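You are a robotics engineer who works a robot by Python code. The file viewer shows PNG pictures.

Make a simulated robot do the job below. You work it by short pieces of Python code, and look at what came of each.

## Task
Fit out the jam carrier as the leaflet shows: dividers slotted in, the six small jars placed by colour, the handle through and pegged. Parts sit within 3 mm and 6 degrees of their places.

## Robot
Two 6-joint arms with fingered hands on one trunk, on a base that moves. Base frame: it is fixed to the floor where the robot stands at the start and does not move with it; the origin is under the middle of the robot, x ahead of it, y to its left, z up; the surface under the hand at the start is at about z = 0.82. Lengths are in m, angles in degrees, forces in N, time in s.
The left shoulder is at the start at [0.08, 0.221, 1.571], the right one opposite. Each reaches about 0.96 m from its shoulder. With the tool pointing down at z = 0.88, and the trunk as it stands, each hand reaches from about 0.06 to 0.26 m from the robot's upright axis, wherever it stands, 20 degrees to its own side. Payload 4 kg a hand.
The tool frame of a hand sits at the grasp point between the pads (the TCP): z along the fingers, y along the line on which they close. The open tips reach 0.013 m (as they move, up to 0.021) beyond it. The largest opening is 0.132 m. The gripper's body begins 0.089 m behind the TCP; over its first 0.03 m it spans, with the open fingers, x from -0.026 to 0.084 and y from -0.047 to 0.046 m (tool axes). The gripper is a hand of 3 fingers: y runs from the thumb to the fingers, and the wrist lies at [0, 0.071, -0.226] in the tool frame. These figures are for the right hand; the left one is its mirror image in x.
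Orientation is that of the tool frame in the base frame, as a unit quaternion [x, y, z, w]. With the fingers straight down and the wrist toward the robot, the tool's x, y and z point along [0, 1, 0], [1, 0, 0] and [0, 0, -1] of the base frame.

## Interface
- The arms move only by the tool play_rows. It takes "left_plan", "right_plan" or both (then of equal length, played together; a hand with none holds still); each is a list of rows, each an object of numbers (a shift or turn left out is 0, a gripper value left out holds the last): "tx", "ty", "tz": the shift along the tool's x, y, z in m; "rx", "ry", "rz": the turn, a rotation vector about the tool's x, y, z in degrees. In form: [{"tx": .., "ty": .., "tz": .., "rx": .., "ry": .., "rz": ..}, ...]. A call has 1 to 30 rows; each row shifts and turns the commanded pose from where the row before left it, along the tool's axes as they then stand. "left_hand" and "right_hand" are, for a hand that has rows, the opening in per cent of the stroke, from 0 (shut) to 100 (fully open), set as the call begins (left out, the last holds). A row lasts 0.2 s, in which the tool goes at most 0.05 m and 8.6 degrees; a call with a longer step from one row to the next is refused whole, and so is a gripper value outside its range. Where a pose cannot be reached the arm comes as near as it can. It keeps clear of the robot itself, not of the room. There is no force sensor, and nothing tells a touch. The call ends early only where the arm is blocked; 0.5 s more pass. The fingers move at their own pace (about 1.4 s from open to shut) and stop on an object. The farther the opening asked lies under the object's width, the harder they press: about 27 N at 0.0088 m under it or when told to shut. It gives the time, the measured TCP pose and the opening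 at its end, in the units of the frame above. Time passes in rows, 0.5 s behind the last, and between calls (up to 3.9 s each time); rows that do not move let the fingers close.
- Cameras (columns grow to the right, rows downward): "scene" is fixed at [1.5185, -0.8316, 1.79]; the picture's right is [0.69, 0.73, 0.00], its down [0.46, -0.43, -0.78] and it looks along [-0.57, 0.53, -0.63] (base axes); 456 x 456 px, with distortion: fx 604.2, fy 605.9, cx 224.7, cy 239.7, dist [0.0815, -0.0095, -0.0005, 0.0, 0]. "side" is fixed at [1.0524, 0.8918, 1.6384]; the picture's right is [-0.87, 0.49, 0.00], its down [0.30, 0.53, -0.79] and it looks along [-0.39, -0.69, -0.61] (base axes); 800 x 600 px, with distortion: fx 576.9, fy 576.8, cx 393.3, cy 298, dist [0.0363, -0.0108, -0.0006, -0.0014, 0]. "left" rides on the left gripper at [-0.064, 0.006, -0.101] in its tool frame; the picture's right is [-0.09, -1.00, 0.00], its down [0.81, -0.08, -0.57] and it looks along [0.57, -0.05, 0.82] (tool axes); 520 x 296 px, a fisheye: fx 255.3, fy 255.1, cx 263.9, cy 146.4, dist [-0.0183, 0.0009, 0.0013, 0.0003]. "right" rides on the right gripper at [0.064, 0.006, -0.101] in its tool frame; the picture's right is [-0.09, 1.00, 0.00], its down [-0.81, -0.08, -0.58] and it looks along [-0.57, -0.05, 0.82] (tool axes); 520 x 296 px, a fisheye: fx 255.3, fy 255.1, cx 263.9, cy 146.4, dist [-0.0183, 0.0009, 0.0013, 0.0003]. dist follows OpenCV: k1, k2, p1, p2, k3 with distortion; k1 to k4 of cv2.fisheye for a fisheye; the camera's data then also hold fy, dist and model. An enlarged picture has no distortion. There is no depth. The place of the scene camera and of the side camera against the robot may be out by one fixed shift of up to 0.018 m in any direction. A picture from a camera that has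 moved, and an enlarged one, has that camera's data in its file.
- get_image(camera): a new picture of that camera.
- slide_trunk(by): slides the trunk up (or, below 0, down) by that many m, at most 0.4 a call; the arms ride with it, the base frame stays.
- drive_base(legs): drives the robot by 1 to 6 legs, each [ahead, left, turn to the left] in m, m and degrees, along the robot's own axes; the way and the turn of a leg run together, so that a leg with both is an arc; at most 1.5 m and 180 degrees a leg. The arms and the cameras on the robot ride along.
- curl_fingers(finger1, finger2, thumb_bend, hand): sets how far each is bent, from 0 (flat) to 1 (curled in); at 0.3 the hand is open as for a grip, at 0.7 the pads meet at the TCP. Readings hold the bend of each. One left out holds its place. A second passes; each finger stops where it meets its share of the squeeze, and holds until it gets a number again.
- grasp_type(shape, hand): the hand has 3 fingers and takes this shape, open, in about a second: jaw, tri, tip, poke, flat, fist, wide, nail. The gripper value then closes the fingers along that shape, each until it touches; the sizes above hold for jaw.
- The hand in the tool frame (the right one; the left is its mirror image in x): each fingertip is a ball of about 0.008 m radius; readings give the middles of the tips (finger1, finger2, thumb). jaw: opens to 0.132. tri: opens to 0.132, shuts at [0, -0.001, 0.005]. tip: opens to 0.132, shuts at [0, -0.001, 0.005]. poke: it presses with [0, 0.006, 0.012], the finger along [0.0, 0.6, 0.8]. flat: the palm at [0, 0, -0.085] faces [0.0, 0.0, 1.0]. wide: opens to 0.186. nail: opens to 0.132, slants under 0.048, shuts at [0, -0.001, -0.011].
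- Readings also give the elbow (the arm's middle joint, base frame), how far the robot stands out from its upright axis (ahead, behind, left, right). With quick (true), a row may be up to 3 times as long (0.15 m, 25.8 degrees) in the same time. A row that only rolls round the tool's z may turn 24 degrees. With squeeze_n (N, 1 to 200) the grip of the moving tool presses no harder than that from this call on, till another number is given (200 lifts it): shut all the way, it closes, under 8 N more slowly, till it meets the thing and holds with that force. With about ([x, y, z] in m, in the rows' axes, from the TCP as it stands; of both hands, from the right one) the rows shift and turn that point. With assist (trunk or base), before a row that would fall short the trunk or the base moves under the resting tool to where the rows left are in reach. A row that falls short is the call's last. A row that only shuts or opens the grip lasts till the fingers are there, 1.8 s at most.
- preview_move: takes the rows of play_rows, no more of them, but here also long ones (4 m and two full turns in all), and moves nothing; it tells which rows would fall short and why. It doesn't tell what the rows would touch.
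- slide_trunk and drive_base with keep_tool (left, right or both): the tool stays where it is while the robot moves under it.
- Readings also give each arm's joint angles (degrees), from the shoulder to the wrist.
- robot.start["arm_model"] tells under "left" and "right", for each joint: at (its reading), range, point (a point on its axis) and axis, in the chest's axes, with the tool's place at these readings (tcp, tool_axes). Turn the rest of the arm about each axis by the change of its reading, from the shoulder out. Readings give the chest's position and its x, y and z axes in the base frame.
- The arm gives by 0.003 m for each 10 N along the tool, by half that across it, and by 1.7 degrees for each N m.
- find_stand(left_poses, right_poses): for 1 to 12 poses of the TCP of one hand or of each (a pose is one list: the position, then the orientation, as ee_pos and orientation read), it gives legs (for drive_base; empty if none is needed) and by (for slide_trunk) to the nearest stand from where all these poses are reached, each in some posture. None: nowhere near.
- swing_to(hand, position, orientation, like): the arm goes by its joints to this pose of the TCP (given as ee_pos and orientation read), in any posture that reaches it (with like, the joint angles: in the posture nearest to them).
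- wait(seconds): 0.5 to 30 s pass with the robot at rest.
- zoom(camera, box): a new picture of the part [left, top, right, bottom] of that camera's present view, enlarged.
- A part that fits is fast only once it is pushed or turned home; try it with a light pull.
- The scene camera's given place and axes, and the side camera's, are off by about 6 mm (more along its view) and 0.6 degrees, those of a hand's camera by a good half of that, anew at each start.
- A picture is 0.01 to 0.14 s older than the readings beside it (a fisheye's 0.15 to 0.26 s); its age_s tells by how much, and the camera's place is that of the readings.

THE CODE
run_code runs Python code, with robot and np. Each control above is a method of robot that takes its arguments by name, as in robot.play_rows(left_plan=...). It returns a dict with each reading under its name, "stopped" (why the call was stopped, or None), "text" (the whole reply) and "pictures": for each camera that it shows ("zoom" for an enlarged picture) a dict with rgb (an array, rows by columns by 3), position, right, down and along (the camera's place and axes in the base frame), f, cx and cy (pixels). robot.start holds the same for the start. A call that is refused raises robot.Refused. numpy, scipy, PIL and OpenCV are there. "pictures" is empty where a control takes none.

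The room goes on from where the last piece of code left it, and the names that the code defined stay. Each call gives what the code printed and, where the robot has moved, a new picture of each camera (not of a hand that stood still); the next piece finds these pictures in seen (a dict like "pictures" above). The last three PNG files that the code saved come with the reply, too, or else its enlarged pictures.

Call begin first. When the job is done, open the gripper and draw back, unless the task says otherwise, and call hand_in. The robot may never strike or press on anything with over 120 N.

Request:
begin()

```text
The code runs in /workdir/runs/start0.
t: 0.0
left_ee_pos: [0.7299, 0.2208, 1.0581]
left_orientation: [0.686, 0.685, 0.174, 0.175]
left_opening: 0.1319
left_shape: jaw
left_bend: [0.3, 0.3, 0.3]
left_fingertips: [[-0.0126, 0.0744, 0.0049], [0.0122, 0.0747, 0.0053], [0.0009, -0.0747, 0.0038]]
left_joint angles: [0.0, 36.5, 0.0, 60.0, 0.0, -107.7, 0.0]
left_elbow: [0.3337, 0.2187, 1.2917]
right_ee_pos: [0.6697, -0.1369, 1.0564]
right_orientation: [0.707, 0.707, 0.0, 0.0]
right_opening: 0.1319
right_shape: jaw
right_bend: [0.3, 0.3, 0.3]
right_fingertips: [[0.0123, 0.0737, 0.005], [-0.012, 0.0738, 0.0049], [-0.0001, -0.0751, 0.0039]]
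right_joint angles: [-7.3, 58.0, 0.0, 18.0, 5.2, -115.6, 7.8]
right_elbow: [0.4159, -0.1821, 1.4039]
trunk travel left (down, up): [-0.823, 0.017]
robot x, y, heading: [0.0024, 0.0016, -0.2]
stands out: [0.807, 0.29, 0.293, 0.301]
chest position: [0.0067, 0.0013, 1.5714]
chest axes: [[1.0, 0.0, -0.004], [0.0, 1.0, -0.0003], [0.004, 0.0003, 1.0]]
at 0 s; pictures: scene, right, left, side
```

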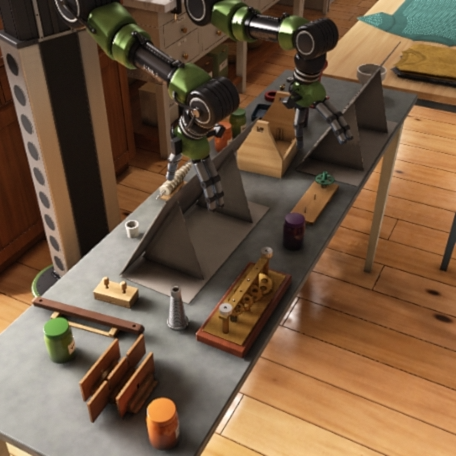

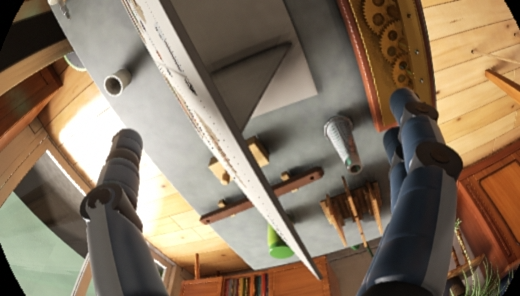

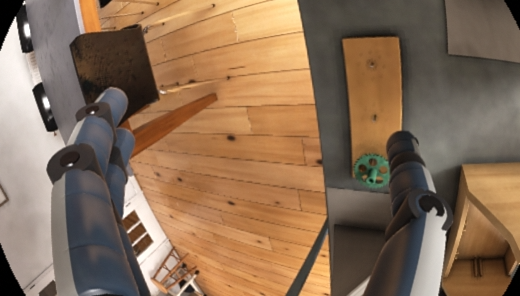

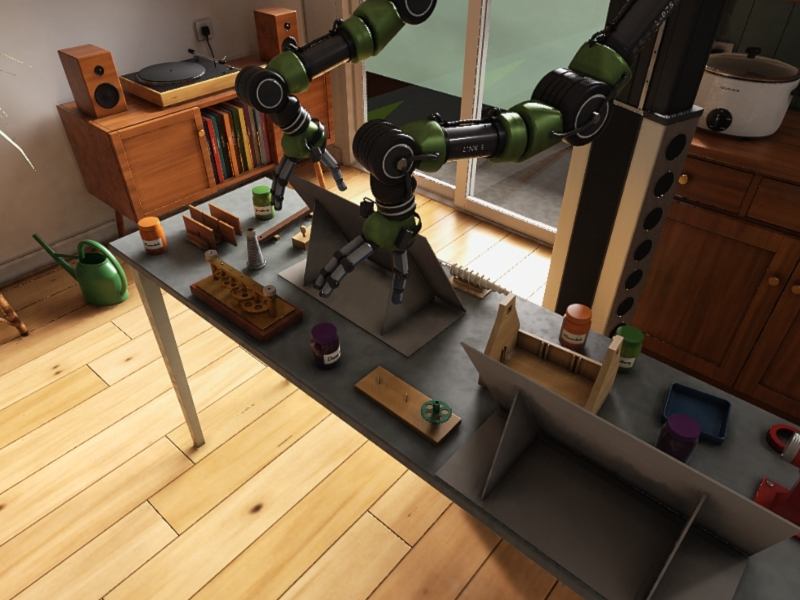

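```python
import numpy as np, cv2, json
from PIL import Image
print(robot.start.keys())
print(robot.start['arm_model'])
for k,v in robot.start['pictures'].items():
    print(k,{a:b for a,b in v.items() if a!='rgb'})
z=robot.zoom(camera='scene',box=[10,260,190,456])
print({a:b for a,b in z['pictures']['zoom'].items() if a!='rgb'}, z['pictures']['zoom']['rgb'].shape)
z=robot.zoom(camera='side',box=[450,270,750,490])
z=robot.zoom(camera='side',box=[110,160,330,330])
```

```text
dict_keys(['stopped', 'text', 't', 'left_ee_pos', 'left_orientation', 'left_opening', 'left_shape', 'left_bend', 'left_fingertips', 'left_joint angles', 'left_elbow', 'right_ee_pos', 'right_orientation', 'right_opening', 'right_shape', 'right_bend', 'right_fingertips', 'right_joint angles', 'right_elbow', 'trunk travel left (down, up)', 'robot x, y, heading', 'stands out', 'chest position', 'chest axes', 'pictures', 'arm_model'])
{'left': {'at': [0.0, 36.49, 0.0, 60.01, 0.0, -107.68, 0.0], 'range': [[-107.0, 107.0], [-66.0, 124.0], [0.0, 0.0], [2.0, 147.0], [-164.0, 164.0], [-115.0, 115.0], [-172.0, 172.0]], 'point': [[0.0733, 0.2204, 0.1041], [0.0737, 0.2204, 0.0005], [0.141, 0.2205, -0.0897], [0.3284, 0.2205, -0.2774], [0.4415, 0.2205, -0.3023], [0.6725, 0.2205, -0.275], [0.6592, 0.2205, -0.3437]], 'axis': [[-0.004, -0.0003, 1.0], [0.0, -1.0, -0.0003], [0.0, 0.0, 0.0], [0.0, -1.0, -0.0003], [-0.9931, 0.0, -0.1171], [0.0, -1.0, -0.0003], [0.19, -0.0003, 0.9818]], 'slides': [False, False, False, False, False, False, False], 'tcp': [0.7202, 0.2206, -0.5066], 'tool_axes': [[0.0, 1.0, 0.0003], [0.8742, -0.0002, 0.4855], [0.4855, 0.0003, -0.8742]]}, 'right': {'at': [-7.28, 58.01, 0.0, 18.0, 5.16, -115.56, 7.83], 'range': [[-107.0, 107.0], [-66.0, 124.0], [0.0, 0.0], [2.0, 147.0], [-164.0, 164.0], [-115.0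, 115.0], [-172.0, 172.0]], 'point': [[0.0733, -0.2213, 0.104], [0.0737, -0.2212, 0.0004], [0.1686, -0.2091, -0.0588], [0.4098, -0.1784, -0.1647], [0.5063, -0.1661, -0.2276], [0.7304, -0.1375, -0.283], [0.6857, -0.1375, -0.3369]], 'axis': [[0.004, 0.0003, -1.0], [0.1267, -0.9919, 0.0003], [0.0, 0.0, 0.0], [0.1267, -0.9919, 0.0003], [0.9635, 0.123, -0.238], [0.1049, -0.9907, -0.087], [-0.638, 0.0001, -0.77]], 'slides': [False, False, False, False, False, False, False], 'tcp': [0.6611, -0.1374, -0.509], 'tool_axes': [[0.0, 1.0, 0.0001], [1.0, 0.0, 0.0062], [0.0062, 0.0001, -1.0]]}}
scene {'position': array([ 1.5185, -0.8316,  1.79  ]), 'right': array([0.6859, 0.7277, 0.    ]), 'down': array([ 0.4569, -0.4307, -0.7783]), 'along': array([-0.5664,  0.5338, -0.6279]), 'f': 604.2, 'cx': 224.7, 'cy': 239.7, 'fy': 605.9, 'dist': array([ 0.0815, -0.0095, -0.0005,  0.    ,  0.    ]), 'model': 'radial', 'age_s': 0.03}
right {'position': array([ 0.6766, -0.0725,  1.1572]), 'right': array([ 0.9957, -0.093 , -0.0013]), 'down': array([-0.0754, -0.8152,  0.5743]), 'along': array([-0.0545, -0.5717, -0.8187]), 'f': 255.3, 'cx': 263.9, 'cy': 146.4, 'fy': 255.1, 'dist': array([-0.0183,  0.0009,  0.0013,  0.0003]), 'model': 'fisheye', 'age_s': 0.234}
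left {'position': array([0.6857, 0.1566, 1.1494]), 'right': array([-0.8746, -0.0925, -0.476 ]), 'down': array([-0.3411,  0.8149,  0.4685]), 'along': array([ 0.3445,  0.5722, -0.7442]), 'f': 255.3, 'cx': 263.9, 'cy': 146.4, 'fy': 255.1, 'dist': array([-0.0183,  0.0009,  0.0013,  0.0003]), 'model': 'fisheye', 'age_s': 0.207}
side {'position': array([1.0524, 0.8918, 1.6384]), 'right': array([-0.8731,  0.4876,  0.    ]), 'down': array([ 0.2983,  0.5341, -0.7911]), 'along': array([-0.3857, -0.6907, -0.6117]), 'f': 576.9, 'cx': 393.3, 'cy': 298.0, 'fy': 576.8, 'dist': array([ 0.0363, -0.0108, -0.0006, -0.0014,  0.    ]), 'model': 'radial', 'age_s': 0.016}
{'position': array([ 1.5185, -0.8316,  1.79  ]), 'right': array([0.6859, 0.7277, 0.    ]), 'down': array([ 0.4569, -0.4307, -0.7783]), 'along': array([-0.5664,  0.5338, -0.6279]), 'f': 1423.6, 'cx': 518.9, 'cy': -47.4, 'age_s': 0.03} (456, 456, 3)
at 0 s; pictures: 002_zoom.png, 003_zoom.png, 004_zoom.png
```

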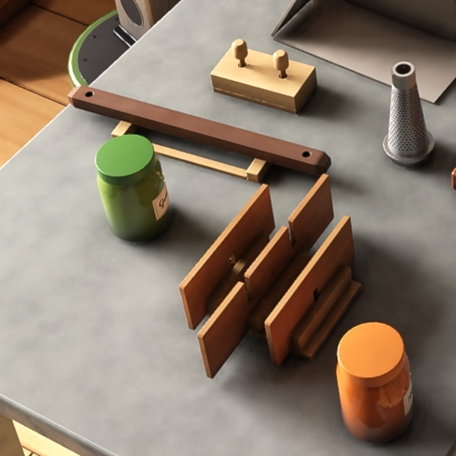

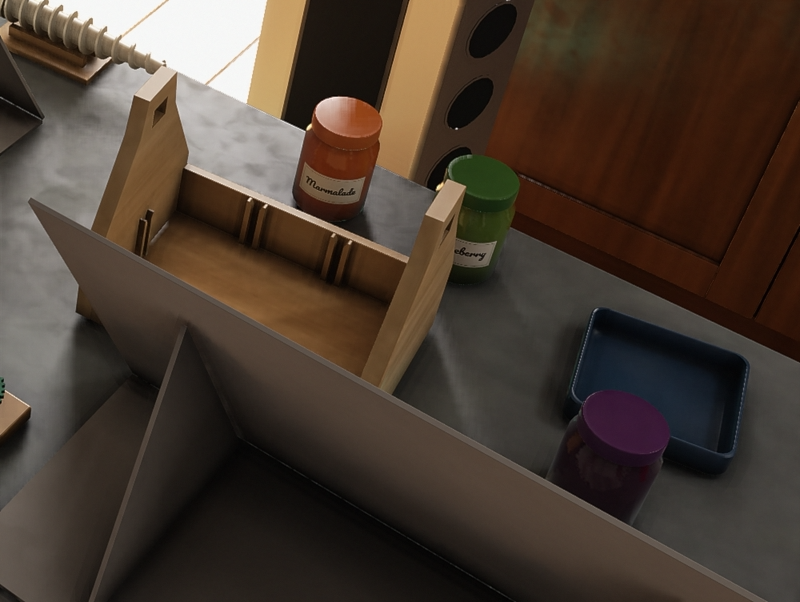

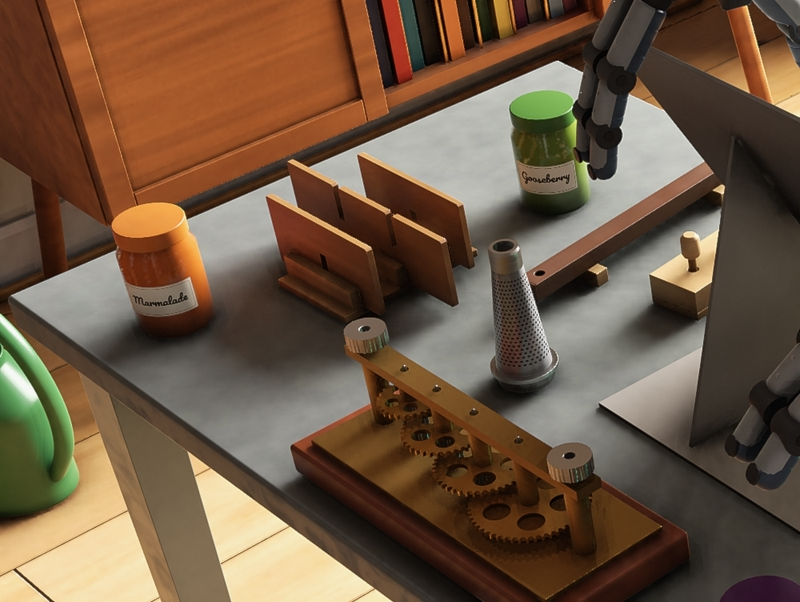

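```python
from scipy.spatial.transform import Rotation as Rot
from scipy.optimize import least_squares
np.set_printoptions(precision=4,suppress=True,linewidth=160)
def camR(c): return np.array([c['right'],c['down'],c['along']]).T
def ray(c,uv):
    uv=np.array(uv,float).reshape(-1,1,2)
    K=np.array([[c['f'],0,c['cx']],[0,c.get('fy',c['f']),c['cy']],[0,0,1]])
    m=c.get('model')
    if m=='fisheye':
        out=[]
        for u,v in uv.reshape(-1,2):
            x=(u-K[0,2])/K[0,0]; y=(v-K[1,2])/K[1,1]; td=np.hypot(x,y); th=td; k=c['dist']
            for _ in range(20): th=td/(1+k[0]*th**2+k[1]*th**4+k[2]*th**6+k[3]*th**8)
            out.append([np.sin(th)*x/max(td,1e-9),np.sin(th)*y/max(td,1e-9),np.cos(th)])
        d=np.array(out)
    else:
        n=cv2.undistortPoints(uv,K,np.array(c['dist']) if m=='radial' else np.zeros(5)).reshape(-1,2)
        d=np.c_[n,np.ones(len(n))]
    d=d@camR(c).T; d/=np.linalg.norm(d,axis=1)[:,None]
    return d[0] if len(d)==1 else d
def proj(c,P):
    P=np.array(P,float).reshape(-1,3); q=(P-c['position'])@camR(c)
    m=c.get('model'); fy=c.get('fy',c['f'])
    if m=='fisheye':
        r=np.hypot(q[:,0],q[:,1]); th=np.arctan2(r,q[:,2]); k=c['dist']
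        td=th*(1+k[0]*th**2+k[1]*th**4+k[2]*th**6+k[3]*th**8)
        o=np.c_[c['f']*td*q[:,0]/np.maximum(r,1e-9)+c['cx'],fy*td*q[:,1]/np.maximum(r,1e-9)+c['cy']]
    else:
        K=np.array([[c['f'],0,c['cx']],[0,fy,c['cy']],[0,0,1]])
        o=cv2.projectPoints(q,np.zeros(3),np.zeros(3),K,np.array(c['dist']) if m=='radial' else np.zeros(5))[0].reshape(-1,2)
    return o[0] if len(o)==1 else o
def onz(c,uv,z):
    d=ray(c,uv); 
    if d.ndim==1: return c['position']+d*(z-c['position'][2])/d[2]
    return c['position']+d*((z-c['position'][2])/d[:,2])[:,None]
def tri(obs):
    A=np.zeros((3,3));b=np.zeros(3)
    for c,uv in obs:
        d=ray(c,uv);M=np.eye(3)-np.outer(d,d);A+=M;b+=M@c['position']
    P=np.linalg.solve(A,b)
    res=[np.linalg.norm(np.cross(P-c['position'],ray(c,uv))) for c,uv in obs]
    return P,np.array(res)
S0=robot.start['pictures']
sc=S0['scene'];sd=S0['side']
print('table corners side',onz(sd,[(110,243),(265,177),(800,425),(600,598)],0.82))
print('table corners scene',onz(sc,[(417,97),(200,452),(0,437),(0,335),(290,70)],0.82))
for n,a,b in [('orange R',(162,409),(149,222)),('green R',(56,326),(261,190)),('purple mid',(295,218),(323,331)),('green L',(238,113),(629,333)),('gear',(324,178),(436,408)),('cone',(176,289),(251,231)),('stand1 top R',(177,195),(289,177)),('stand2 top R',(369,73),(463,343))]:
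    print(n,*tri([(sc,a),(sd,b)]))
print('purple L',onz(sd,(682,427),0.905),'orange L',onz(sd,(579,313),0.905))
print('carrier tops',onz(sd,(508,302),1.0),onz(sd,(616,343),1.0))
z=robot.zoom(camera='scene',box=[200,50,420,270])
z=robot.zoom(camera='scene',box=[90,110,300,320])
z=robot.zoom(camera='side',box=[240,160,540,385])
```

```text
table corners side [[ 1.0684 -0.5985  0.82  ]
 [ 0.5854 -0.7766  0.82  ]
 [ 0.0828  0.6462  0.82  ]
 [ 0.617   0.6969  0.82  ]]
table corners scene [[ 0.5265  1.0409  0.82  ]
 [ 1.0481 -0.4484  0.82  ]
 [ 0.7765 -0.6875  0.82  ]
 [ 0.5505 -0.5731  0.82  ]
 [ 0.0576  0.8927  0.82  ]]
orange R [ 0.9775 -0.4786  0.9118] [0.0087 0.0087]
green R [ 0.683  -0.5078  0.9115] [0.0088 0.0088]
purple mid [0.7704 0.1006 0.9104] [0.0084 0.0084]
green L [0.2724 0.3912 0.9087] [0.0134 0.0134]
gear [0.6672 0.3406 0.8706] [0.01 0.01]
cone [ 0.7819 -0.2833  0.9319] [0.0086 0.0086]
stand1 top R [ 0.7001 -0.2005  1.0854] [0.007 0.007]
stand2 top R [0.6992 0.4504 1.1389] [0.0051 0.0051]
purple L [0.3508 0.5845 0.905 ] orange L [0.2887 0.2884 0.905 ]
carrier tops [0.4761 0.2814 1.    ] [0.3902 0.4541 1.    ]
at 0 s; pictures: 005_zoom.png, 006_zoom.png, 007_zoom.png
```

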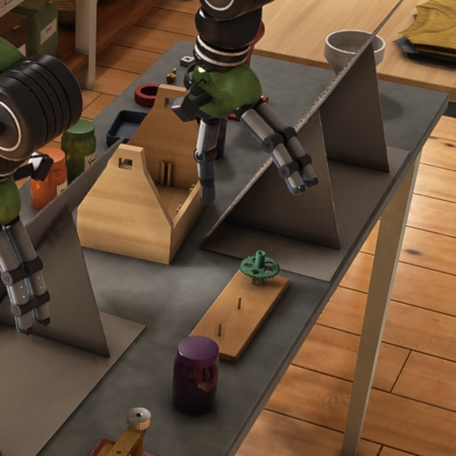

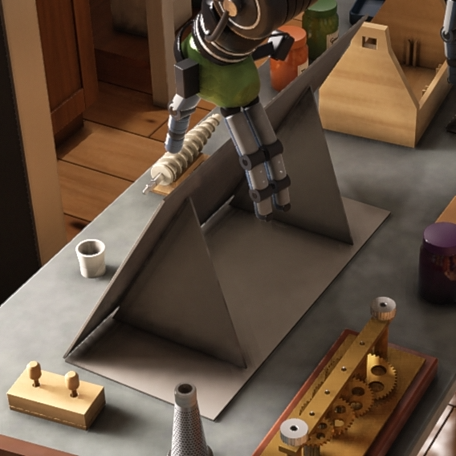

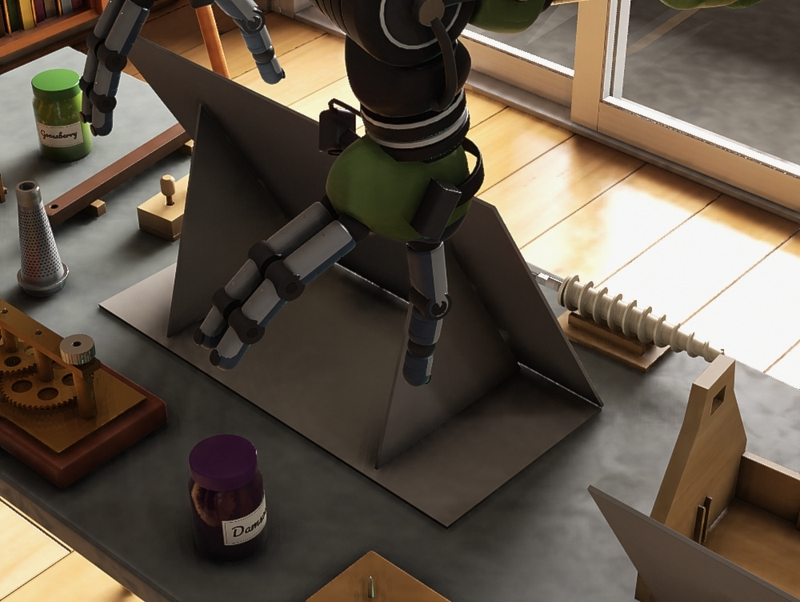

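```python
AM=robot.start['arm_model']
ST=dict(robot.start)
def upd(r):
    global ST
    for k,v in r.items():
        if k not in('pictures','text'): ST[k]=v
    if r.get('stopped'): print('STOPPED:',r['stopped'])
    return r
def T_(p,R):
    T=np.eye(4);T[:3,:3]=R;T[:3,3]=p;return T
def chestT(st=None):
    st=st or ST
    R=Rot.from_matrix(np.array(st['chest axes']).T).as_matrix()
    return T_(st['chest position'],R)
def pose(h,st=None):
    st=st or ST
    return T_(st[h+'_ee_pos'],Rot.from_quat(st[h+'_orientation']).as_matrix())
def rv(a,th):
    a=np.asarray(a,float);K=np.array([[0,-a[2],a[1]],[a[2],0,-a[0]],[-a[1],a[0],0]])
    return np.eye(3)+np.sin(th)*K+(1-np.cos(th))*K@K
def fk(h,q,C=None,pts=False):
    m=AM[h];T=np.eye(4) if C is None else C.copy();P=[]
    for i in range(7):
        p=np.array(m['point'][i]);P.append(T[:3,:3]@p+T[:3,3])
        if i==2: continue
        a=np.array(m['axis'][i]);a=a/np.linalg.norm(a)
        R=rv(a,np.radians(q[i]-m['at'][i]));T=T@T_(p-R@p,R)
    T=T@T_(m['tcp'],Rot.from_matrix(np.array(m['tool_axes']).T).as_matrix())
    return (T,np.array(P)) if pts else T
IDX=[0,1,3,4,5,6]
def ik(h,T,C,q0,margin=0):
    m=AM[h];lo=np.array([m['range'][i][0] for i in IDX])+margin;hi=np.array([m['range'][i][1] for i in IDX])-margin
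    def f(x):
        q=np.zeros(7);q[IDX]=x;F=fk(h,q,C)
        return np.r_[(F[:3,3]-T[:3,3])*5,Rot.from_matrix(F[:3,:3]@T[:3,:3].T).as_rotvec()]
    r=least_squares(f,np.clip(np.array(q0,float)[IDX],lo+.01,hi-.01),bounds=(lo,hi),x_scale=50,max_nfev=60)
    q=np.zeros(7);q[IDX]=r.x
    return q,np.linalg.norm(r.fun)
def ik_all(h,T,C,margin=0):
    sol=[]
    for s in [(0,30,0,70,0,-80,0),(0,30,0,70,0,-60,140),(0,30,0,70,0,-60,-140),(0,30,0,70,120,60,60),(0,30,0,70,-120,60,-60),(0,30,0,70,120,60,-120),(0,30,0,70,-120,60,120),(0,30,0,70,80,-60,80),(0,30,0,70,-80,-60,-80)]:
        q,e=ik(h,T,C,s,margin)
        if e<2e-3 and not any(np.abs(q-x).max()<2 for x in sol): sol.append(q)
    return sol
def Rdown(yaw,tilt=0,roll=0):
    # yaw: heading of tool +y (thumb->fingers) in the base frame; tilt about tool x, roll about tool y
    y=np.array([np.cos(np.radians(yaw)),np.sin(np.radians(yaw)),0]);z=np.array([0,0,-1.]);x=np.cross(y,z)
    return np.array([x,y,z]).T@rv([1,0,0],np.radians(tilt))@rv([0,1,0],np.radians(roll))
for h in('left','right'):
    F,P=fk(h,ST[h+'_joint angles'],chestT(),True);print(h,F[:3,3]-pose(h)[:3,3],np.degrees(Rot.from_matrix(F[:3,:3]@pose(h)[:3,:3].T).as_rotvec()));print(P)
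Z=[seen_ for seen_ in []]
def zpix(box,W,uv): return (box[0]+uv[0]*(box[2]-box[0])/W, box[1]+uv[1]*(box[2]-box[0])/W)
print('stand1 top R',tri([(sc,(166,200)),(sd,(289,176))]), tri([(S0['right'],(322,279)),(sd,(289,176))]))
print('stand1 top L',tri([(sc,(256,121)),(sd,(426,238))]))
print('stand2 top R',tri([(sc,(334,124)),(sd,(462,343))]))
C=chestT();C[2,3]=1.35
for yaw in range(-180,180,30):
    print(yaw,[np.round(q).astype(int).tolist() for q in ik_all('right',T_([0.55,-0.22,0.9],Rdown(yaw)),C)])
```

```text
left [-0.0051  0.0009  0.0038] [ 0.06   -0.2335  0.0977]
[[0.0804 0.2217 1.6751]
 [0.0804 0.2217 1.5715]
 [0.1474 0.2218 1.4811]
 [0.334  0.2217 1.2927]
 [0.447  0.2217 1.2673]
 [0.6781 0.2217 1.2937]
 [0.6645 0.2217 1.225 ]]
right [-0.0042  0.001   0.0034] [ 0.0409 -0.0716  0.0368]
[[ 0.0804 -0.22    1.6752]
 [ 0.0804 -0.2199  1.5716]
 [ 0.175  -0.2078  1.512 ]
 [ 0.4158 -0.177   1.4051]
 [ 0.512  -0.1647  1.3418]
 [ 0.7359 -0.1361  1.2854]
 [ 0.6909 -0.1361  1.2317]]
stand1 top R (array([ 0.6918, -0.2223,  1.0777]), array([0.0056, 0.0056])) (array([ 0.6957, -0.1995,  1.0969]), array([0.0032, 0.0032]))
stand1 top L (array([0.5792, 0.1516, 1.0836]), array([0.0116, 0.0116]))
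stand2 top R (array([0.6514, 0.3686, 1.028 ]), array([0.0181, 0.0181]))
-180 []
-150 [[5, 9, 0, 111, 22, -86, 150], [5, 9, 0, 111, -158, 86, -30]]
-120 [[8, 13, 0, 106, 37, -99, 125], [8, 13, 0, 106, -143, 99, -55]]
-90 []
-60 []
-30 []
0 []
30 []
60 []
90 []
120 [[-8, 13, 0, 106, -37, -99, -125], [-8, 13, 0, 106, 143, 99, 55]]
150 [[-5, 9, 0, 111, -22, -86, -150], [-5, 9, 0, 111, 158, 86, 30]]
at 0 s; pictures: none, as the robot has not moved
```

```python
C=chestT()
T0=fk('right',ST['right_joint angles'],C)
for dz in (0.02,0.04,0.06,0.1,0.15,0.2):
    for tilt in (0,5,10,15,20,25,30,40):
        T=T0.copy();T[2,3]+=dz;T[:3,:3]=T[:3,:3]@rv([1,0,0],np.radians(-tilt))
        q,e=ik('right',T,C,ST['right_joint angles'])
        if e<2e-3: print(dz,tilt,np.round(q),T[:3,2]);break
rows=[]
def rows_between(A,B,step=0.03,ang=6,n=None):
    d=np.linalg.norm(B[:3,3]-A[:3,3]);w=Rot.from_matrix(A[:3,:3].T@B[:3,:3]).as_rotvec()
    if n is None: n=max(1,int(np.ceil(max(d/step,np.degrees(np.linalg.norm(w))/ang)-1e-9)))
    out=[];R=A[:3,:3].copy();dp=(B[:3,3]-A[:3,3])/n;dw=w/n
    for i in range(n):
        t=R.T@dp;out.append(dict(tx=float(t[0]),ty=float(t[1]),tz=float(t[2]),rx=float(np.degrees(dw[0])),ry=float(np.degrees(dw[1])),rz=float(np.degrees(dw[2]))));R=R@Rot.from_rotvec(dw).as_matrix()
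    return out
A=pose('right');B=A.copy();B[2,3]+=0.18;B[:3,:3]=B[:3,:3]@rv([1,0,0],np.radians(-35))
r=robot.preview_move(right_plan=rows_between(A,B,0.02));print(r['text'])
```

```text
0.02 40 [ -10.   20.    0.   88.    0. -107.   10.] [ 0.6437  0.001  -0.7652]
0.04 40 [ -10.   21.    0.   90.    0. -110.   10.] [ 0.6437  0.001  -0.7652]
0.06 40 [ -10.   21.    0.   92.    0. -113.   10.] [ 0.6437  0.001  -0.7652]
right hand would fall short: row 1, 2, 3, 4, 5, 6, 7, 8, 9 (row 1: joint 5 at its end (1 is at the shoulder); short by 0.02 m and 4.0 degrees; no clear posture reaches the last pose from here; it does with the tool turned by [17.0, -21.0, 12.0] degrees about the base axes; with assist the robot looks for a place from which the rows are in reach)
right fingertips at the last pose, as now bent (base frame): [[0.728, -0.126, 1.277], [0.728, -0.15, 1.277], [0.606, -0.138, 1.192]]
at 0 s; pictures: scene, side
```

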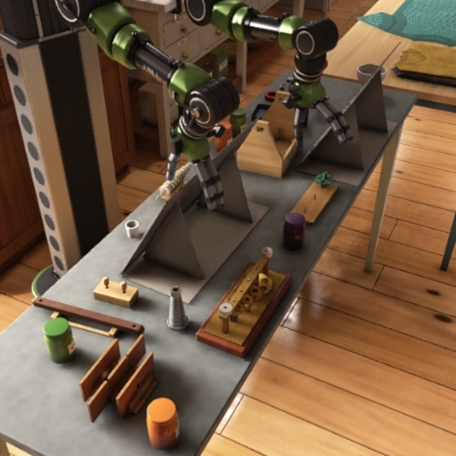

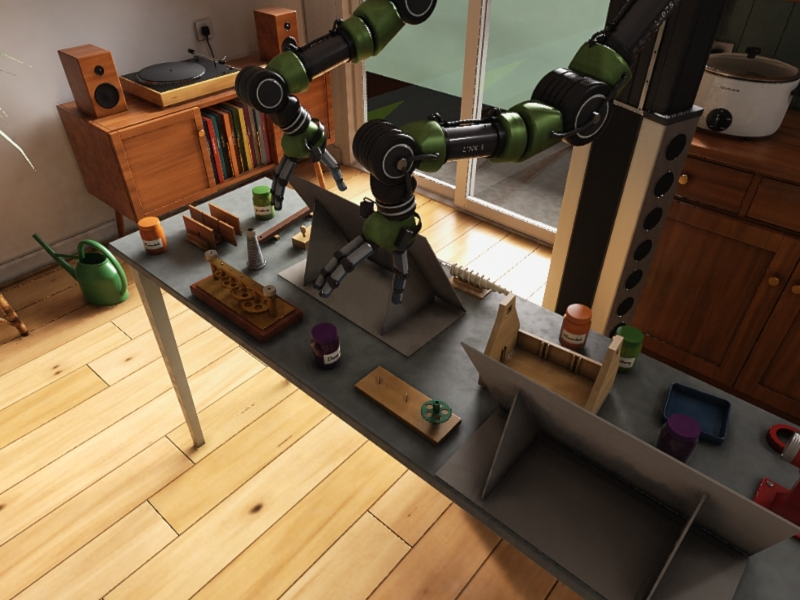

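```python
def jrows(h,q1,step=0.03,ang=6,q0=None):
    q0=np.array(ST[h+'_joint angles'] if q0 is None else q0,float);q1=np.array(q1,float);C=chestT()
    n=1
    while True:
        Ts=[fk(h,q0+(q1-q0)*i/n,C) for i in range(n+1)]
        rows=[rows_between(Ts[i],Ts[i+1],n=1)[0] for i in range(n)]
        if all(np.linalg.norm([r['tx'],r['ty'],r['tz']])<=step and np.linalg.norm([r['rx'],r['ry'],r['rz']])<=ang for r in rows): return rows,Ts
        n+=1
print('cabinet',onz(sd,[(700,388),(799,430),(660,365)],0.0))
print('window',onz(sd,[(550,262),(380,190)],0.0),'sideboard',onz(sd,[(122,250)],0.0))
q1=np.array(ST['right_joint angles'])+[0,8,0,12,0,4,0]
rows,Ts=jrows('right',q1,0.02)
for T in Ts: print(T[:3,3],'thumb',(T@[0,-0.075,0.004,1])[:3],'finger',(T@[0,0.074,0.005,1])[:3])
r=robot.preview_move(right_plan=rows);print(r['text'])
```

```text
cabinet [[-0.7331  0.1093  0.    ]
 [-0.8636  0.412   0.    ]
 [-0.7014 -0.0514  0.    ]]
window [[-0.8149 -0.8318  0.    ]
 [-0.4362 -1.9402  0.    ]] sideboard [ 1.0416 -1.9913  0.    ]
[ 0.6655 -0.1359  1.0598] thumb [ 0.5905 -0.1359  1.0557] finger [ 0.7395 -0.1358  1.0548]
[ 0.6797 -0.134   1.0719] thumb [ 0.6049 -0.134   1.0649] finger [ 0.7538 -0.134   1.0698]
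[ 0.6937 -0.1322  1.0844] thumb [ 0.6192 -0.1321  1.0747] finger [ 0.7678 -0.1323  1.0851]
[ 0.7073 -0.1305  1.0975] thumb [ 0.6333 -0.1303  1.0849] finger [ 0.7814 -0.1306  1.101 ]
[ 0.7206 -0.1288  1.111 ] thumb [ 0.6471 -0.1285  1.0956] finger [ 0.7945 -0.1289  1.1172]
[ 0.7336 -0.1271  1.1249] thumb [ 0.6607 -0.1267  1.1068] finger [ 0.8072 -0.1273  1.134 ]
[ 0.7462 -0.1255  1.1392] thumb [ 0.6741 -0.1249  1.1184] finger [ 0.8194 -0.1258  1.1511]
[ 0.7585 -0.1239  1.154 ] thumb [ 0.6872 -0.1232  1.1305] finger [ 0.8312 -0.1243  1.1686]
[ 0.7703 -0.1224  1.1692] thumb [ 0.7    -0.1215  1.143 ] finger [ 0.8425 -0.1229  1.1865]
[ 0.7818 -0.1209  1.1848] thumb [ 0.7125 -0.1199  1.156 ] finger [ 0.8532 -0.1216  1.2048]
[ 0.7929 -0.1195  1.2008] thumb [ 0.7247 -0.1183  1.1694] finger [ 0.8635 -0.1203  1.2235]
[ 0.8035 -0.1181  1.2171] thumb [ 0.7365 -0.1167  1.1832] finger [ 0.8732 -0.1191  1.2425]
every row is in reach
right fingertips at the last pose, as now bent (base frame): [[0.873, -0.109, 1.242], [0.873, -0.133, 1.24], [0.736, -0.118, 1.182]]
at 0 s; pictures: scene, side
```

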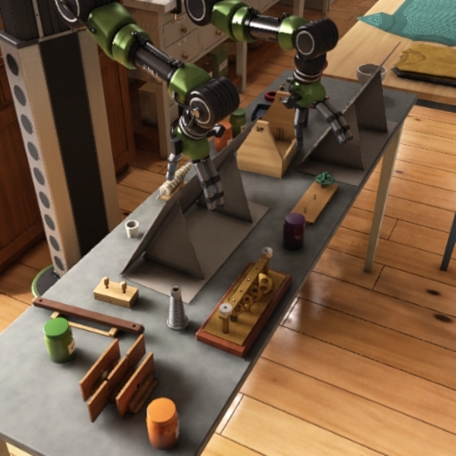

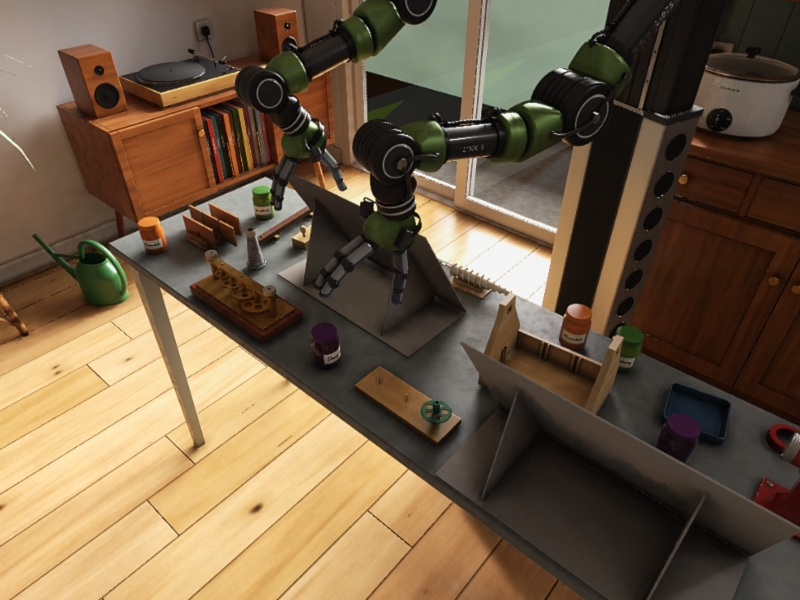

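```python
upd(robot.slide_trunk(by=0.015))
q1=np.array(ST['right_joint angles'])+[0,16,0,0,0,2,0]
rows,Ts=jrows('right',q1,0.025)
for T in Ts[:6]: print('thumb',(T@[0,-0.075,0.004,1])[:3])
r=robot.preview_move(right_plan=rows);print(r['text'])
if 'every row' in r['text']:
    r=upd(robot.play_rows(right_plan=rows));print(r['text'])
q1=np.array(ST['left_joint angles'])+[0,14,0,6,0,0,0]
rows,Ts=jrows('left',q1,0.025)
for T in Ts: print(T[:3,3],'thumb',(T@[0,-0.075,0.004,1])[:3])
```

```text
thumb [ 0.59   -0.1374  1.069 ]
thumb [ 0.6066 -0.1352  1.0847]
thumb [ 0.6226 -0.1331  1.101 ]
thumb [ 0.6382 -0.1311  1.1178]
thumb [ 0.6532 -0.1292  1.1352]
thumb [ 0.6677 -0.1273  1.153 ]
every row is in reach
right fingertips at the last pose, as now bent (base frame): [[0.863, -0.11, 1.274], [0.863, -0.134, 1.273], [0.721, -0.121, 1.229]]
t: 3.3
left_ee_pos: [0.7272, 0.2212, 1.072]
left_orientation: [0.685, 0.686, 0.175, 0.174]
left_opening: 0.1319
left_shape: jaw
left_bend: [0.3, 0.3, 0.3]
left_fingertips: [[-0.0126, 0.0744, 0.0049], [0.0122, 0.0747, 0.0053], [0.0009, -0.0747, 0.0038]]
left_joint angles: [0.0, 36.4, 0.0, 60.5, 0.0, -108.1, 0.0]
left_elbow: [0.3294, 0.2203, 1.3036]
right_ee_pos: [0.7973, -0.1234, 1.2534]
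right_orientation: [0.699, 0.698, 0.123, 0.095]
right_opening: 0.1319
right_shape: jaw
right_bend: [0.3, 0.3, 0.3]
right_fingertips: [[0.0123, 0.0737, 0.005], [-0.012, 0.0738, 0.0049], [-0.0001, -0.0751, 0.0039]]
right_joint angles: [-7.0, 76.3, 0.0, 13.8, 5.0, -111.7, 7.2]
right_elbow: [0.4499, -0.1725, 1.5329]
right joints allow a turn about the tool's z of: [160.0, 0.0]
trunk travel left (down, up): [-0.838, 0.002]
robot x, y, heading: [0.0024, 0.0016, -0.2]
stands out: [0.88, 0.29, 0.293, 0.301]
chest position: [0.0067, 0.0008, 1.5846]
chest axes: [[1.0, 0.0, -0.0042], [0.0, 1.0, -0.0001], [0.0042, 0.0001, 1.0]]
[0.7242 0.2213 1.0769] thumb [0.6604 0.2214 1.0373]
[0.7387 0.2213 1.097 ] thumb [0.6763 0.2214 1.0552]
[0.7526 0.2213 1.1175] thumb [0.6917 0.2214 1.0735]
[0.7658 0.2213 1.1383] thumb [0.7064 0.2213 1.0923]
[0.7783 0.2213 1.1596] thumb [0.7206 0.2213 1.1115]
[0.7901 0.2213 1.1812] thumb [0.7342 0.2213 1.1311]
[0.8013 0.2213 1.2031] thumb [0.7471 0.2213 1.1511]
[0.8118 0.2213 1.2254] thumb [0.7594 0.2213 1.1715]
[0.8215 0.2213 1.248 ] thumb [0.7711 0.2213 1.1923]
[0.8306 0.2213 1.2708] thumb [0.7821 0.2213 1.2134]
[0.8389 0.2213 1.2939] thumb [0.7925 0.2213 1.2348]
at 3 s; pictures: scene, right, left, side
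```

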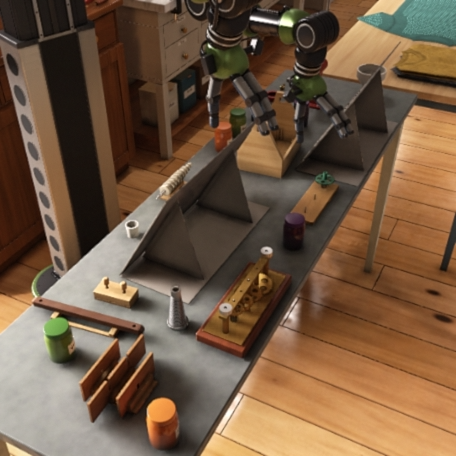

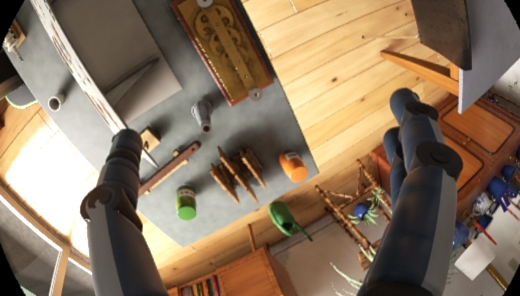

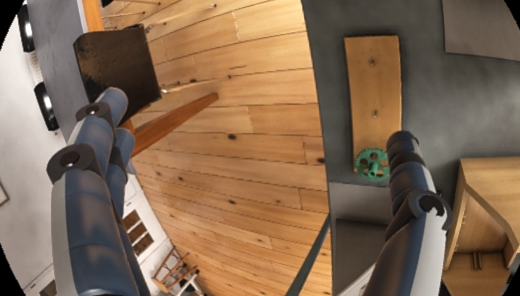

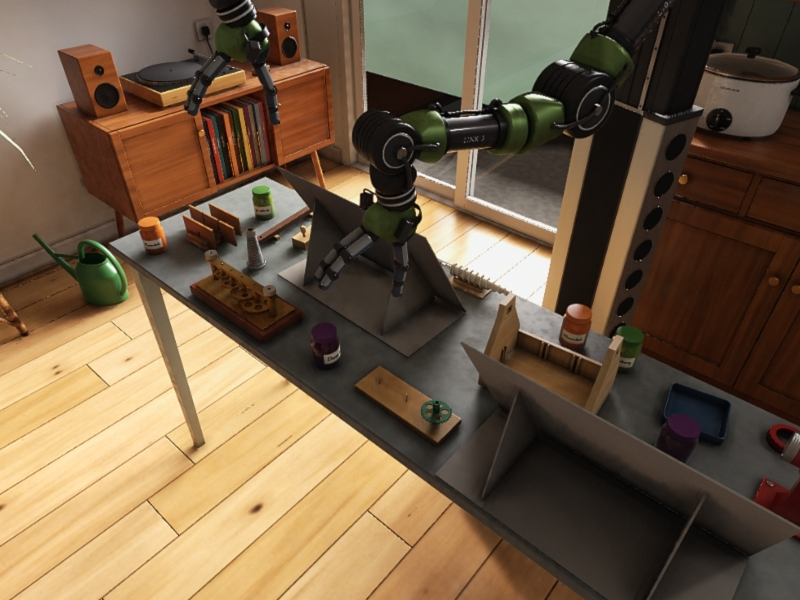

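```python
def play(h,rows,**kw):
    r=None
    for i in range(0,len(rows),30):
        r=upd(robot.play_rows(**{h+'_plan':rows[i:i+30]},**kw))
        if r.get('stopped'): print(r['text']);break
    return r
r=play('left',rows)
print(ST['left_ee_pos'],ST['left_joint angles'])
CAM={}
for h in('left','right'):
    c=S0[h];CAM[h]=np.linalg.inv(pose(h,robot.start))@T_(c['position'],camR(c));print(CAM[h])
def look_q(h,pos,tgt,q0,C=None,wp=3,margin=6,wq=0.0008):
    C=chestT() if C is None else C
    m=AM[h];lo=np.array([m['range'][i][0] for i in IDX])+margin;hi=np.array([m['range'][i][1] for i in IDX])-margin;lo[2]=25
    def f(x):
        q=np.zeros(7);q[IDX]=x;F=fk(h,q,C)@CAM[h];d=np.array(tgt)-F[:3,3];d/=np.linalg.norm(d)
        return np.r_[(F[:3,3]-pos)*wp,F[:3,2]-d,(x-np.array(q0)[IDX])*wq]
    r=least_squares(f,np.clip(np.array(q0,float)[IDX],lo+.01,hi-.01),bounds=(lo,hi),x_scale=50)
    q=np.zeros(7);q[IDX]=r.x;return q,np.linalg.norm(r.fun[:6])
for h,pos,tgt in[('right',(0.34,-0.17,1.28),(0.6,-0.06,0.96)),('left',(0.25,0.48,1.28),(0.5,0.6,0.96))]:
  for q0 in [(0,-20,0,110,0,-60,0),(0,-20,0,110,0,-60,60),(0,-20,0,110,0,-60,-60),(0,-20,0,110,0,-60,120),(0,-20,0,110,0,-60,-120)]:
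    q,e=look_q(h,pos,tgt,q0);F,P=fk(h,q,chestT(),True);print(h,np.round(q),round(e,3),F[:3,3],'elbow',P[3],'wrist',P[5],'camdown',(F@CAM[h])[:3,1])
```

```text
[0.8437, 0.2206, 1.2891] [-0.1, 50.4, 0.0, 66.6, 0.2, -108.2, 0.2]
[[-0.0935  0.8138  0.5736 -0.0644]
 [-0.9956 -0.0764 -0.0538  0.0049]
 [ 0.     -0.576   0.8174 -0.1012]
 [ 0.      0.      0.      1.    ]]
[[-0.093  -0.8152 -0.5717  0.0644]
 [ 0.9957 -0.0754 -0.0545  0.0069]
 [ 0.0013 -0.5743  0.8187 -0.1008]
 [ 0.      0.      0.      1.    ]]
right [ 22. -31.   0. 129.  74. -91.  11.] 0.006 [ 0.4165 -0.1357  1.1929] elbow [-0.0691 -0.1584  1.2445] wrist [ 0.2488 -0.2899  1.2558] camdown [-0.6661 -0.3503 -0.6585]
right [-24. -42.   0. 133.  35.  -2.  93.] 0.007 [ 0.4176 -0.1411  1.193 ] elbow [-0.1221 -0.312   1.2806] wrist [ 0.1903 -0.1707  1.2508] camdown [-0.7191  0.582  -0.3798]
right [ -29.   -5.    0.  135.  -49. -109. -120.] 0.009 [ 0.4109 -0.1425  1.1852] elbow [ 0.0877 -0.2163  1.2079] wrist [ 0.3373 -0.0783  1.4005] camdown [0.6162 0.4301 0.6598]
right [-25. -42.   0. 133.   4.  -2. 124.] 0.005 [ 0.4176 -0.1415  1.1927] elbow [-0.1208 -0.314   1.2803] wrist [ 0.1901 -0.1694  1.2508] camdown [-0.7138  0.5946 -0.3702]
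right [ -32.   -6.    0.  135.  -52. -104. -123.] 0.006 [ 0.4114 -0.1432  1.1864] elbow [ 0.0777 -0.2221  1.2079] wrist [ 0.324  -0.0692  1.3933] camdown [0.5448 0.5469 0.6357]
left [ 64. -35.   0. 130.  82. -40.  48.] 0.007 [0.3213 0.5192 1.1908] elbow [-0.0004  0.0571  1.2553] wrist [0.1516 0.3657 1.2503] camdown [-0.0211 -0.93   -0.3667]
left [ 48. -35.   0. 133.  43. -14.  99.] 0.005 [0.3194 0.5191 1.1897] elbow [-0.0427  0.0837  1.2562] wrist [0.1866 0.3399 1.2682] camdown [ 0.2545 -0.9536 -0.1607]
left [  36.   -7.    0.  134.  -42.  -90. -136.] 0.006 [0.317  0.5127 1.1844] elbow [0.0758 0.218  1.2078] wrist [0.315  0.3895 1.3862] camdown [ 0.7875 -0.0144  0.6161]
left [ 45. -34.   0. 134.  10. -13. 135.] 0.004 [0.3188 0.5192 1.1894] elbow [-0.048   0.0942  1.254 ] wrist [0.1962 0.3358 1.2745] camdown [ 0.3229 -0.9411 -0.0997]
left [  32.  -16.    0.  136.  -45.  -70. -144.] 0.002 [0.3164 0.5152 1.1858] elbow [0.0251 0.1872 1.2134] wrist [0.2921 0.3518 1.355 ] camdown [ 0.7901 -0.3889  0.4738]
at 6 s; pictures: scene, left, side
```

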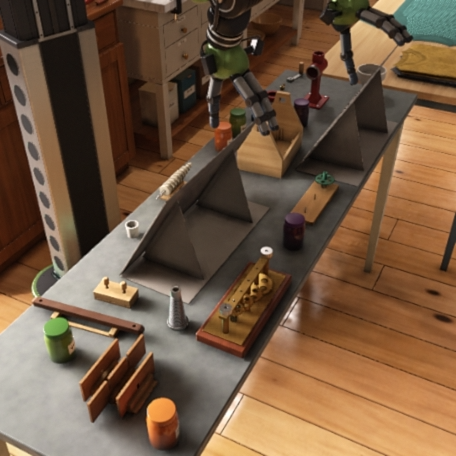

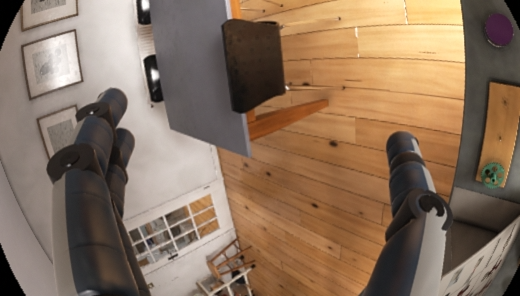

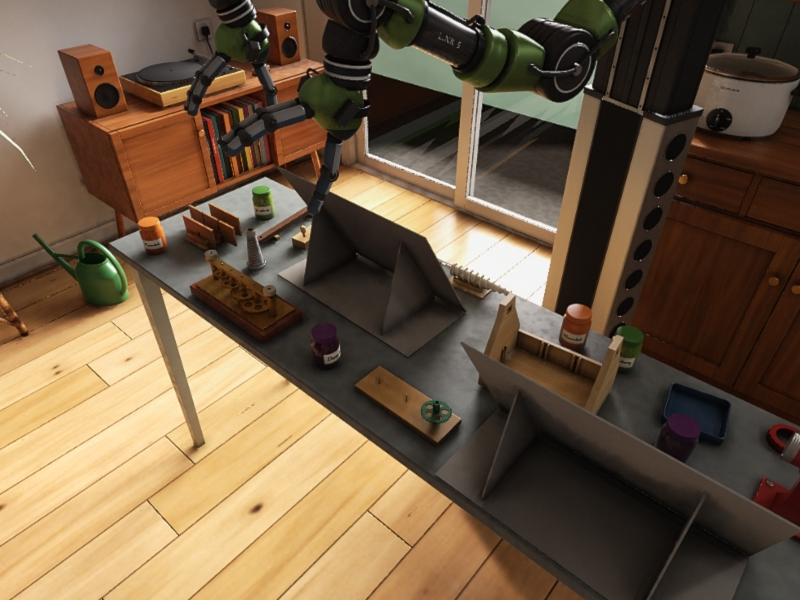

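```python
r=upd(robot.drive_base(legs=[[-0.18,-0.03,19.5]]));print(r['text'])
for h,pos,tgt in[('right',(0.27,-0.2,1.27),(0.6,-0.06,0.96)),('left',(0.18,0.46,1.30),(0.5,0.6,0.98))]:
  for q0 in [(0,-20,0,110,0,-60,0),(0,-20,0,110,0,-60,60),(0,-20,0,110,0,-60,-60),(0,-20,0,110,0,-60,120),(0,-20,0,110,0,-60,-120)]:
    q,e=look_q(h,pos,tgt,q0);F,P=fk(h,q,chestT(),True);print(h,np.round(q),round(e,3),F[:3,3],'elbow',P[3],'wrist',P[5],'camdown',(F@CAM[h])[:3,1])
```

```text
t: 8.8
left_ee_pos: [0.5512, 0.432, 1.2897]
left_orientation: [0.524, 0.746, 0.335, 0.237]
left_opening: 0.1319
left_shape: jaw
left_bend: [0.3, 0.3, 0.3]
left_fingertips: [[-0.0126, 0.0744, 0.0049], [0.0122, 0.0747, 0.0053], [0.0009, -0.0747, 0.0038]]
left_joint angles: [0.0, 50.5, 0.0, 66.5, 0.2, -108.3, 0.2]
left_elbow: [0.127, 0.2795, 1.3724]
right_ee_pos: [0.6236, 0.0924, 1.2545]
right_orientation: [0.569, 0.808, 0.136, 0.073]
right_opening: 0.1319
right_shape: jaw
right_bend: [0.3, 0.3, 0.3]
right_fingertips: [[0.0123, 0.0737, 0.005], [-0.012, 0.0738, 0.0049], [-0.0001, -0.0751, 0.0039]]
right_joint angles: [-7.1, 76.6, 0.0, 13.5, 4.8, -111.8, 7.3]
right_elbow: [0.3136, -0.073, 1.533]
trunk travel left (down, up): [-0.834, 0.006]
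robot x, y, heading: [-0.173, -0.0589, 19.5]
stands out: [0.908, 0.29, 0.293, 0.301]
chest position: [-0.1609, -0.0568, 1.5817]
chest axes: [[0.9417, 0.3364, -0.0046], [-0.3364, 0.9417, -0.0001], [0.0043, 0.0017, 1.0]]
right [  43.  -16.    0.  122.   66. -109.   -9.] 0.007 [ 0.3548 -0.1594  1.1938] elbow [-0.0772 -0.2148  1.2106] wrist [ 0.2345 -0.3481  1.2698] camdown [-0.2809 -0.7302 -0.6228]
right [ -3. -36.   0. 128.  34.   6.  99.] 0.007 [ 0.3573 -0.1672  1.1945] elbow [-0.1917 -0.3149  1.2562] wrist [ 0.1239 -0.1802  1.2295] camdown [-0.6228  0.7035 -0.3424]
right [  -1.   -1.    0.  133.  -39. -109. -111.] 0.007 [ 0.3509 -0.1664  1.1864] elbow [ 0.0101 -0.2304  1.206 ] wrist [ 0.2724 -0.1341  1.407 ] camdown [0.6246 0.1849 0.7588]
right [ -2. -36.   0. 128.   6.   6. 126.] 0.005 [ 0.3574 -0.1674  1.1944] elbow [-0.195  -0.3106  1.257 ] wrist [ 0.1239 -0.1847  1.2274] camdown [-0.6341  0.6838 -0.361 ]
right [ -10.   -8.    0.  134.  -52.  -91. -121.] 0.005 [ 0.3524 -0.1687  1.188 ] elbow [-0.0304 -0.248   1.2052] wrist [ 0.228  -0.0986  1.3764] camdown [0.3928 0.6023 0.695 ]
left [ 37.  -3.   0. 109.  76. -77.  18.] 0.005 [0.2646 0.4973 1.223 ] elbow [-0.1558  0.1907  1.2053] wrist [0.0322 0.4737 1.2599] camdown [-0.6268 -0.2556 -0.736 ]
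left [ 14. -11.   0. 116.  41. -12.  92.] 0.005 [0.2601 0.5007 1.2209] elbow [-0.1959  0.1557  1.2066] wrist [0.0876 0.3435 1.2592] camdown [ 0.0482 -0.9324 -0.3581]
left [  13.   23.    0.  106.  -34. -109. -110.] 0.006 [0.2587 0.4922 1.2139] elbow [-0.0109  0.2737  1.2524] wrist [0.2329 0.4279 1.44  ] camdown [0.5396 0.4176 0.731 ]
left [ 12. -11.   0. 117.   8. -11. 129.] 0.004 [0.2595 0.5008 1.2204] elbow [-0.1931  0.159   1.2062] wrist [0.0967 0.3352 1.2645] camdown [ 0.1226 -0.9492 -0.2897]
left [   2.    7.    0.  115.  -53.  -67. -138.] 0.003 [0.2566 0.4977 1.2155] elbow [-0.0871  0.2068  1.2145] wrist [0.2016 0.3211 1.3629] camdown [ 0.7037 -0.524   0.4796]
at 9 s; pictures: scene, right, left, side
```

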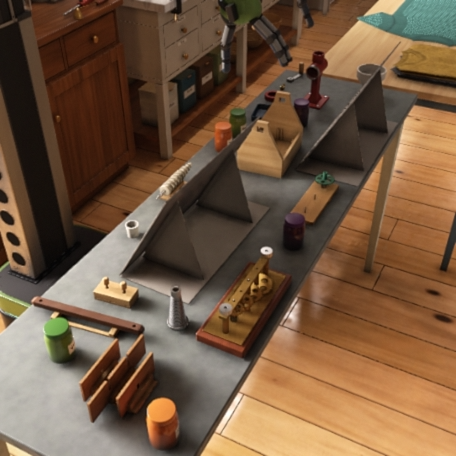

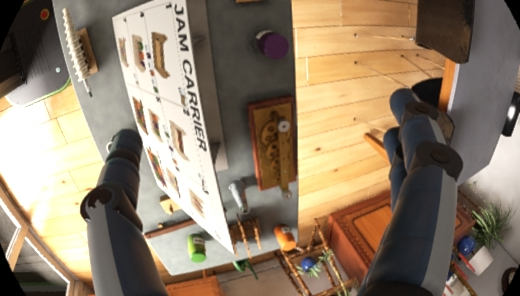

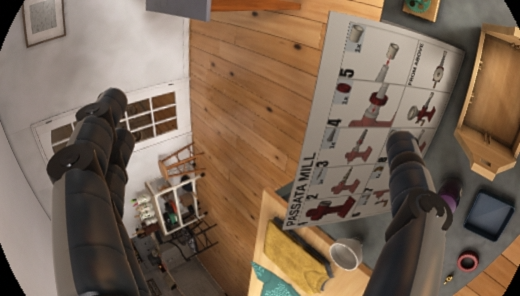

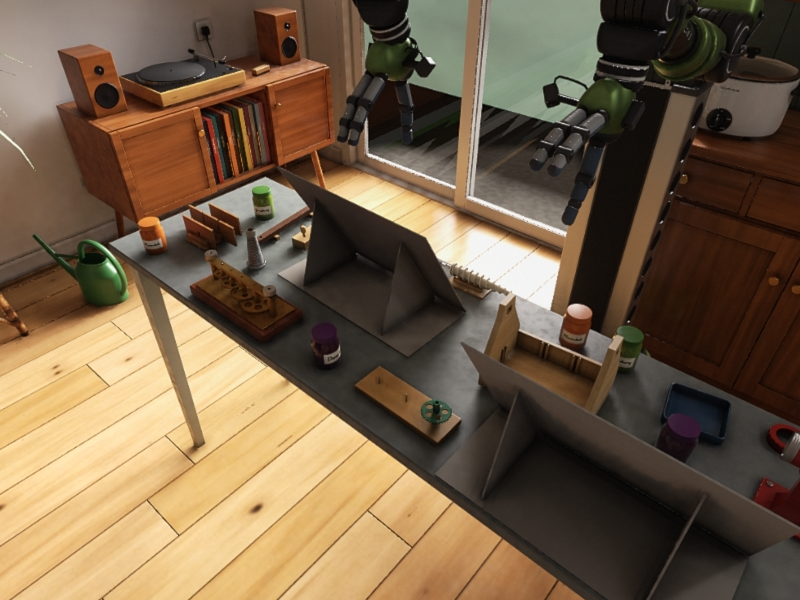

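```python
TH=19.5
RT=rv([0,0,1],np.radians(TH))
def B(u,v=None,z=None):
    p=np.array(u if v is None else [u,v,z],float);return p@RT.T
def U(p): return np.array(p,float)@RT
def hand_pts(h,T,op=0.132):
    s=1 if h=='right' else -1;o=op/2+0.009
    L=[[0,-o,0.004],[0.012,o,0.005],[-0.012,o,0.005],[0,-o/2-0.03,-0.05],[0,o/2+0.03,-0.05],[0,0,-0.1],[0.075*s,0.006,-0.1],[0,0,-0.14],[0,0.035,-0.185],[0,0.071,-0.226]]
    return np.array(L)@T[:3,:3].T+T[:3,3]
def goj(h,q1,zmin=1.12,do=True,step=0.04,ang=8):
    rows,Ts=jrows(h,q1,step,ang)
    mz=min(hand_pts(h,T)[:,2].min() for T in Ts)
    print('rows',len(rows),'min z',round(mz,3))
    if mz<zmin: print('too low');return None
    if len(rows)<=30:
        p=robot.preview_move(**{h+'_plan':rows})
        if 'every row' not in p['text']: print(p['text']);return None
    if do:
        r=play(h,rows);print(h,ST[h+'_joint angles'],ST[h+'_ee_pos']);return r
q,e=look_q('right',(0.29,-0.19,1.25),(0.6,-0.06,0.96),(0,-20,0,110,0,-60,-120));print(q,e)
qm=np.array([-8,45,0,85,-20,-95,-60.])
r=goj('right',qm)
if r: r=goj('right',q)
```

```text
[  -9.1229   -5.3259    0.      128.7427  -50.4367  -91.3658 -117.2077] 0.0047669651874062855
rows 11 min z 1.229
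right [-8.0, 44.5, 0.0, 86.3, -19.9, -95.8, -60.2] [0.6455, 0.106, 1.3661]
rows 12 min z 1.139
right [-9.2, -5.5, 0.0, 128.1, -50.3, -90.9, -116.5] [0.3736, -0.1555, 1.1652]
at 15 s; pictures: scene, right, side
```

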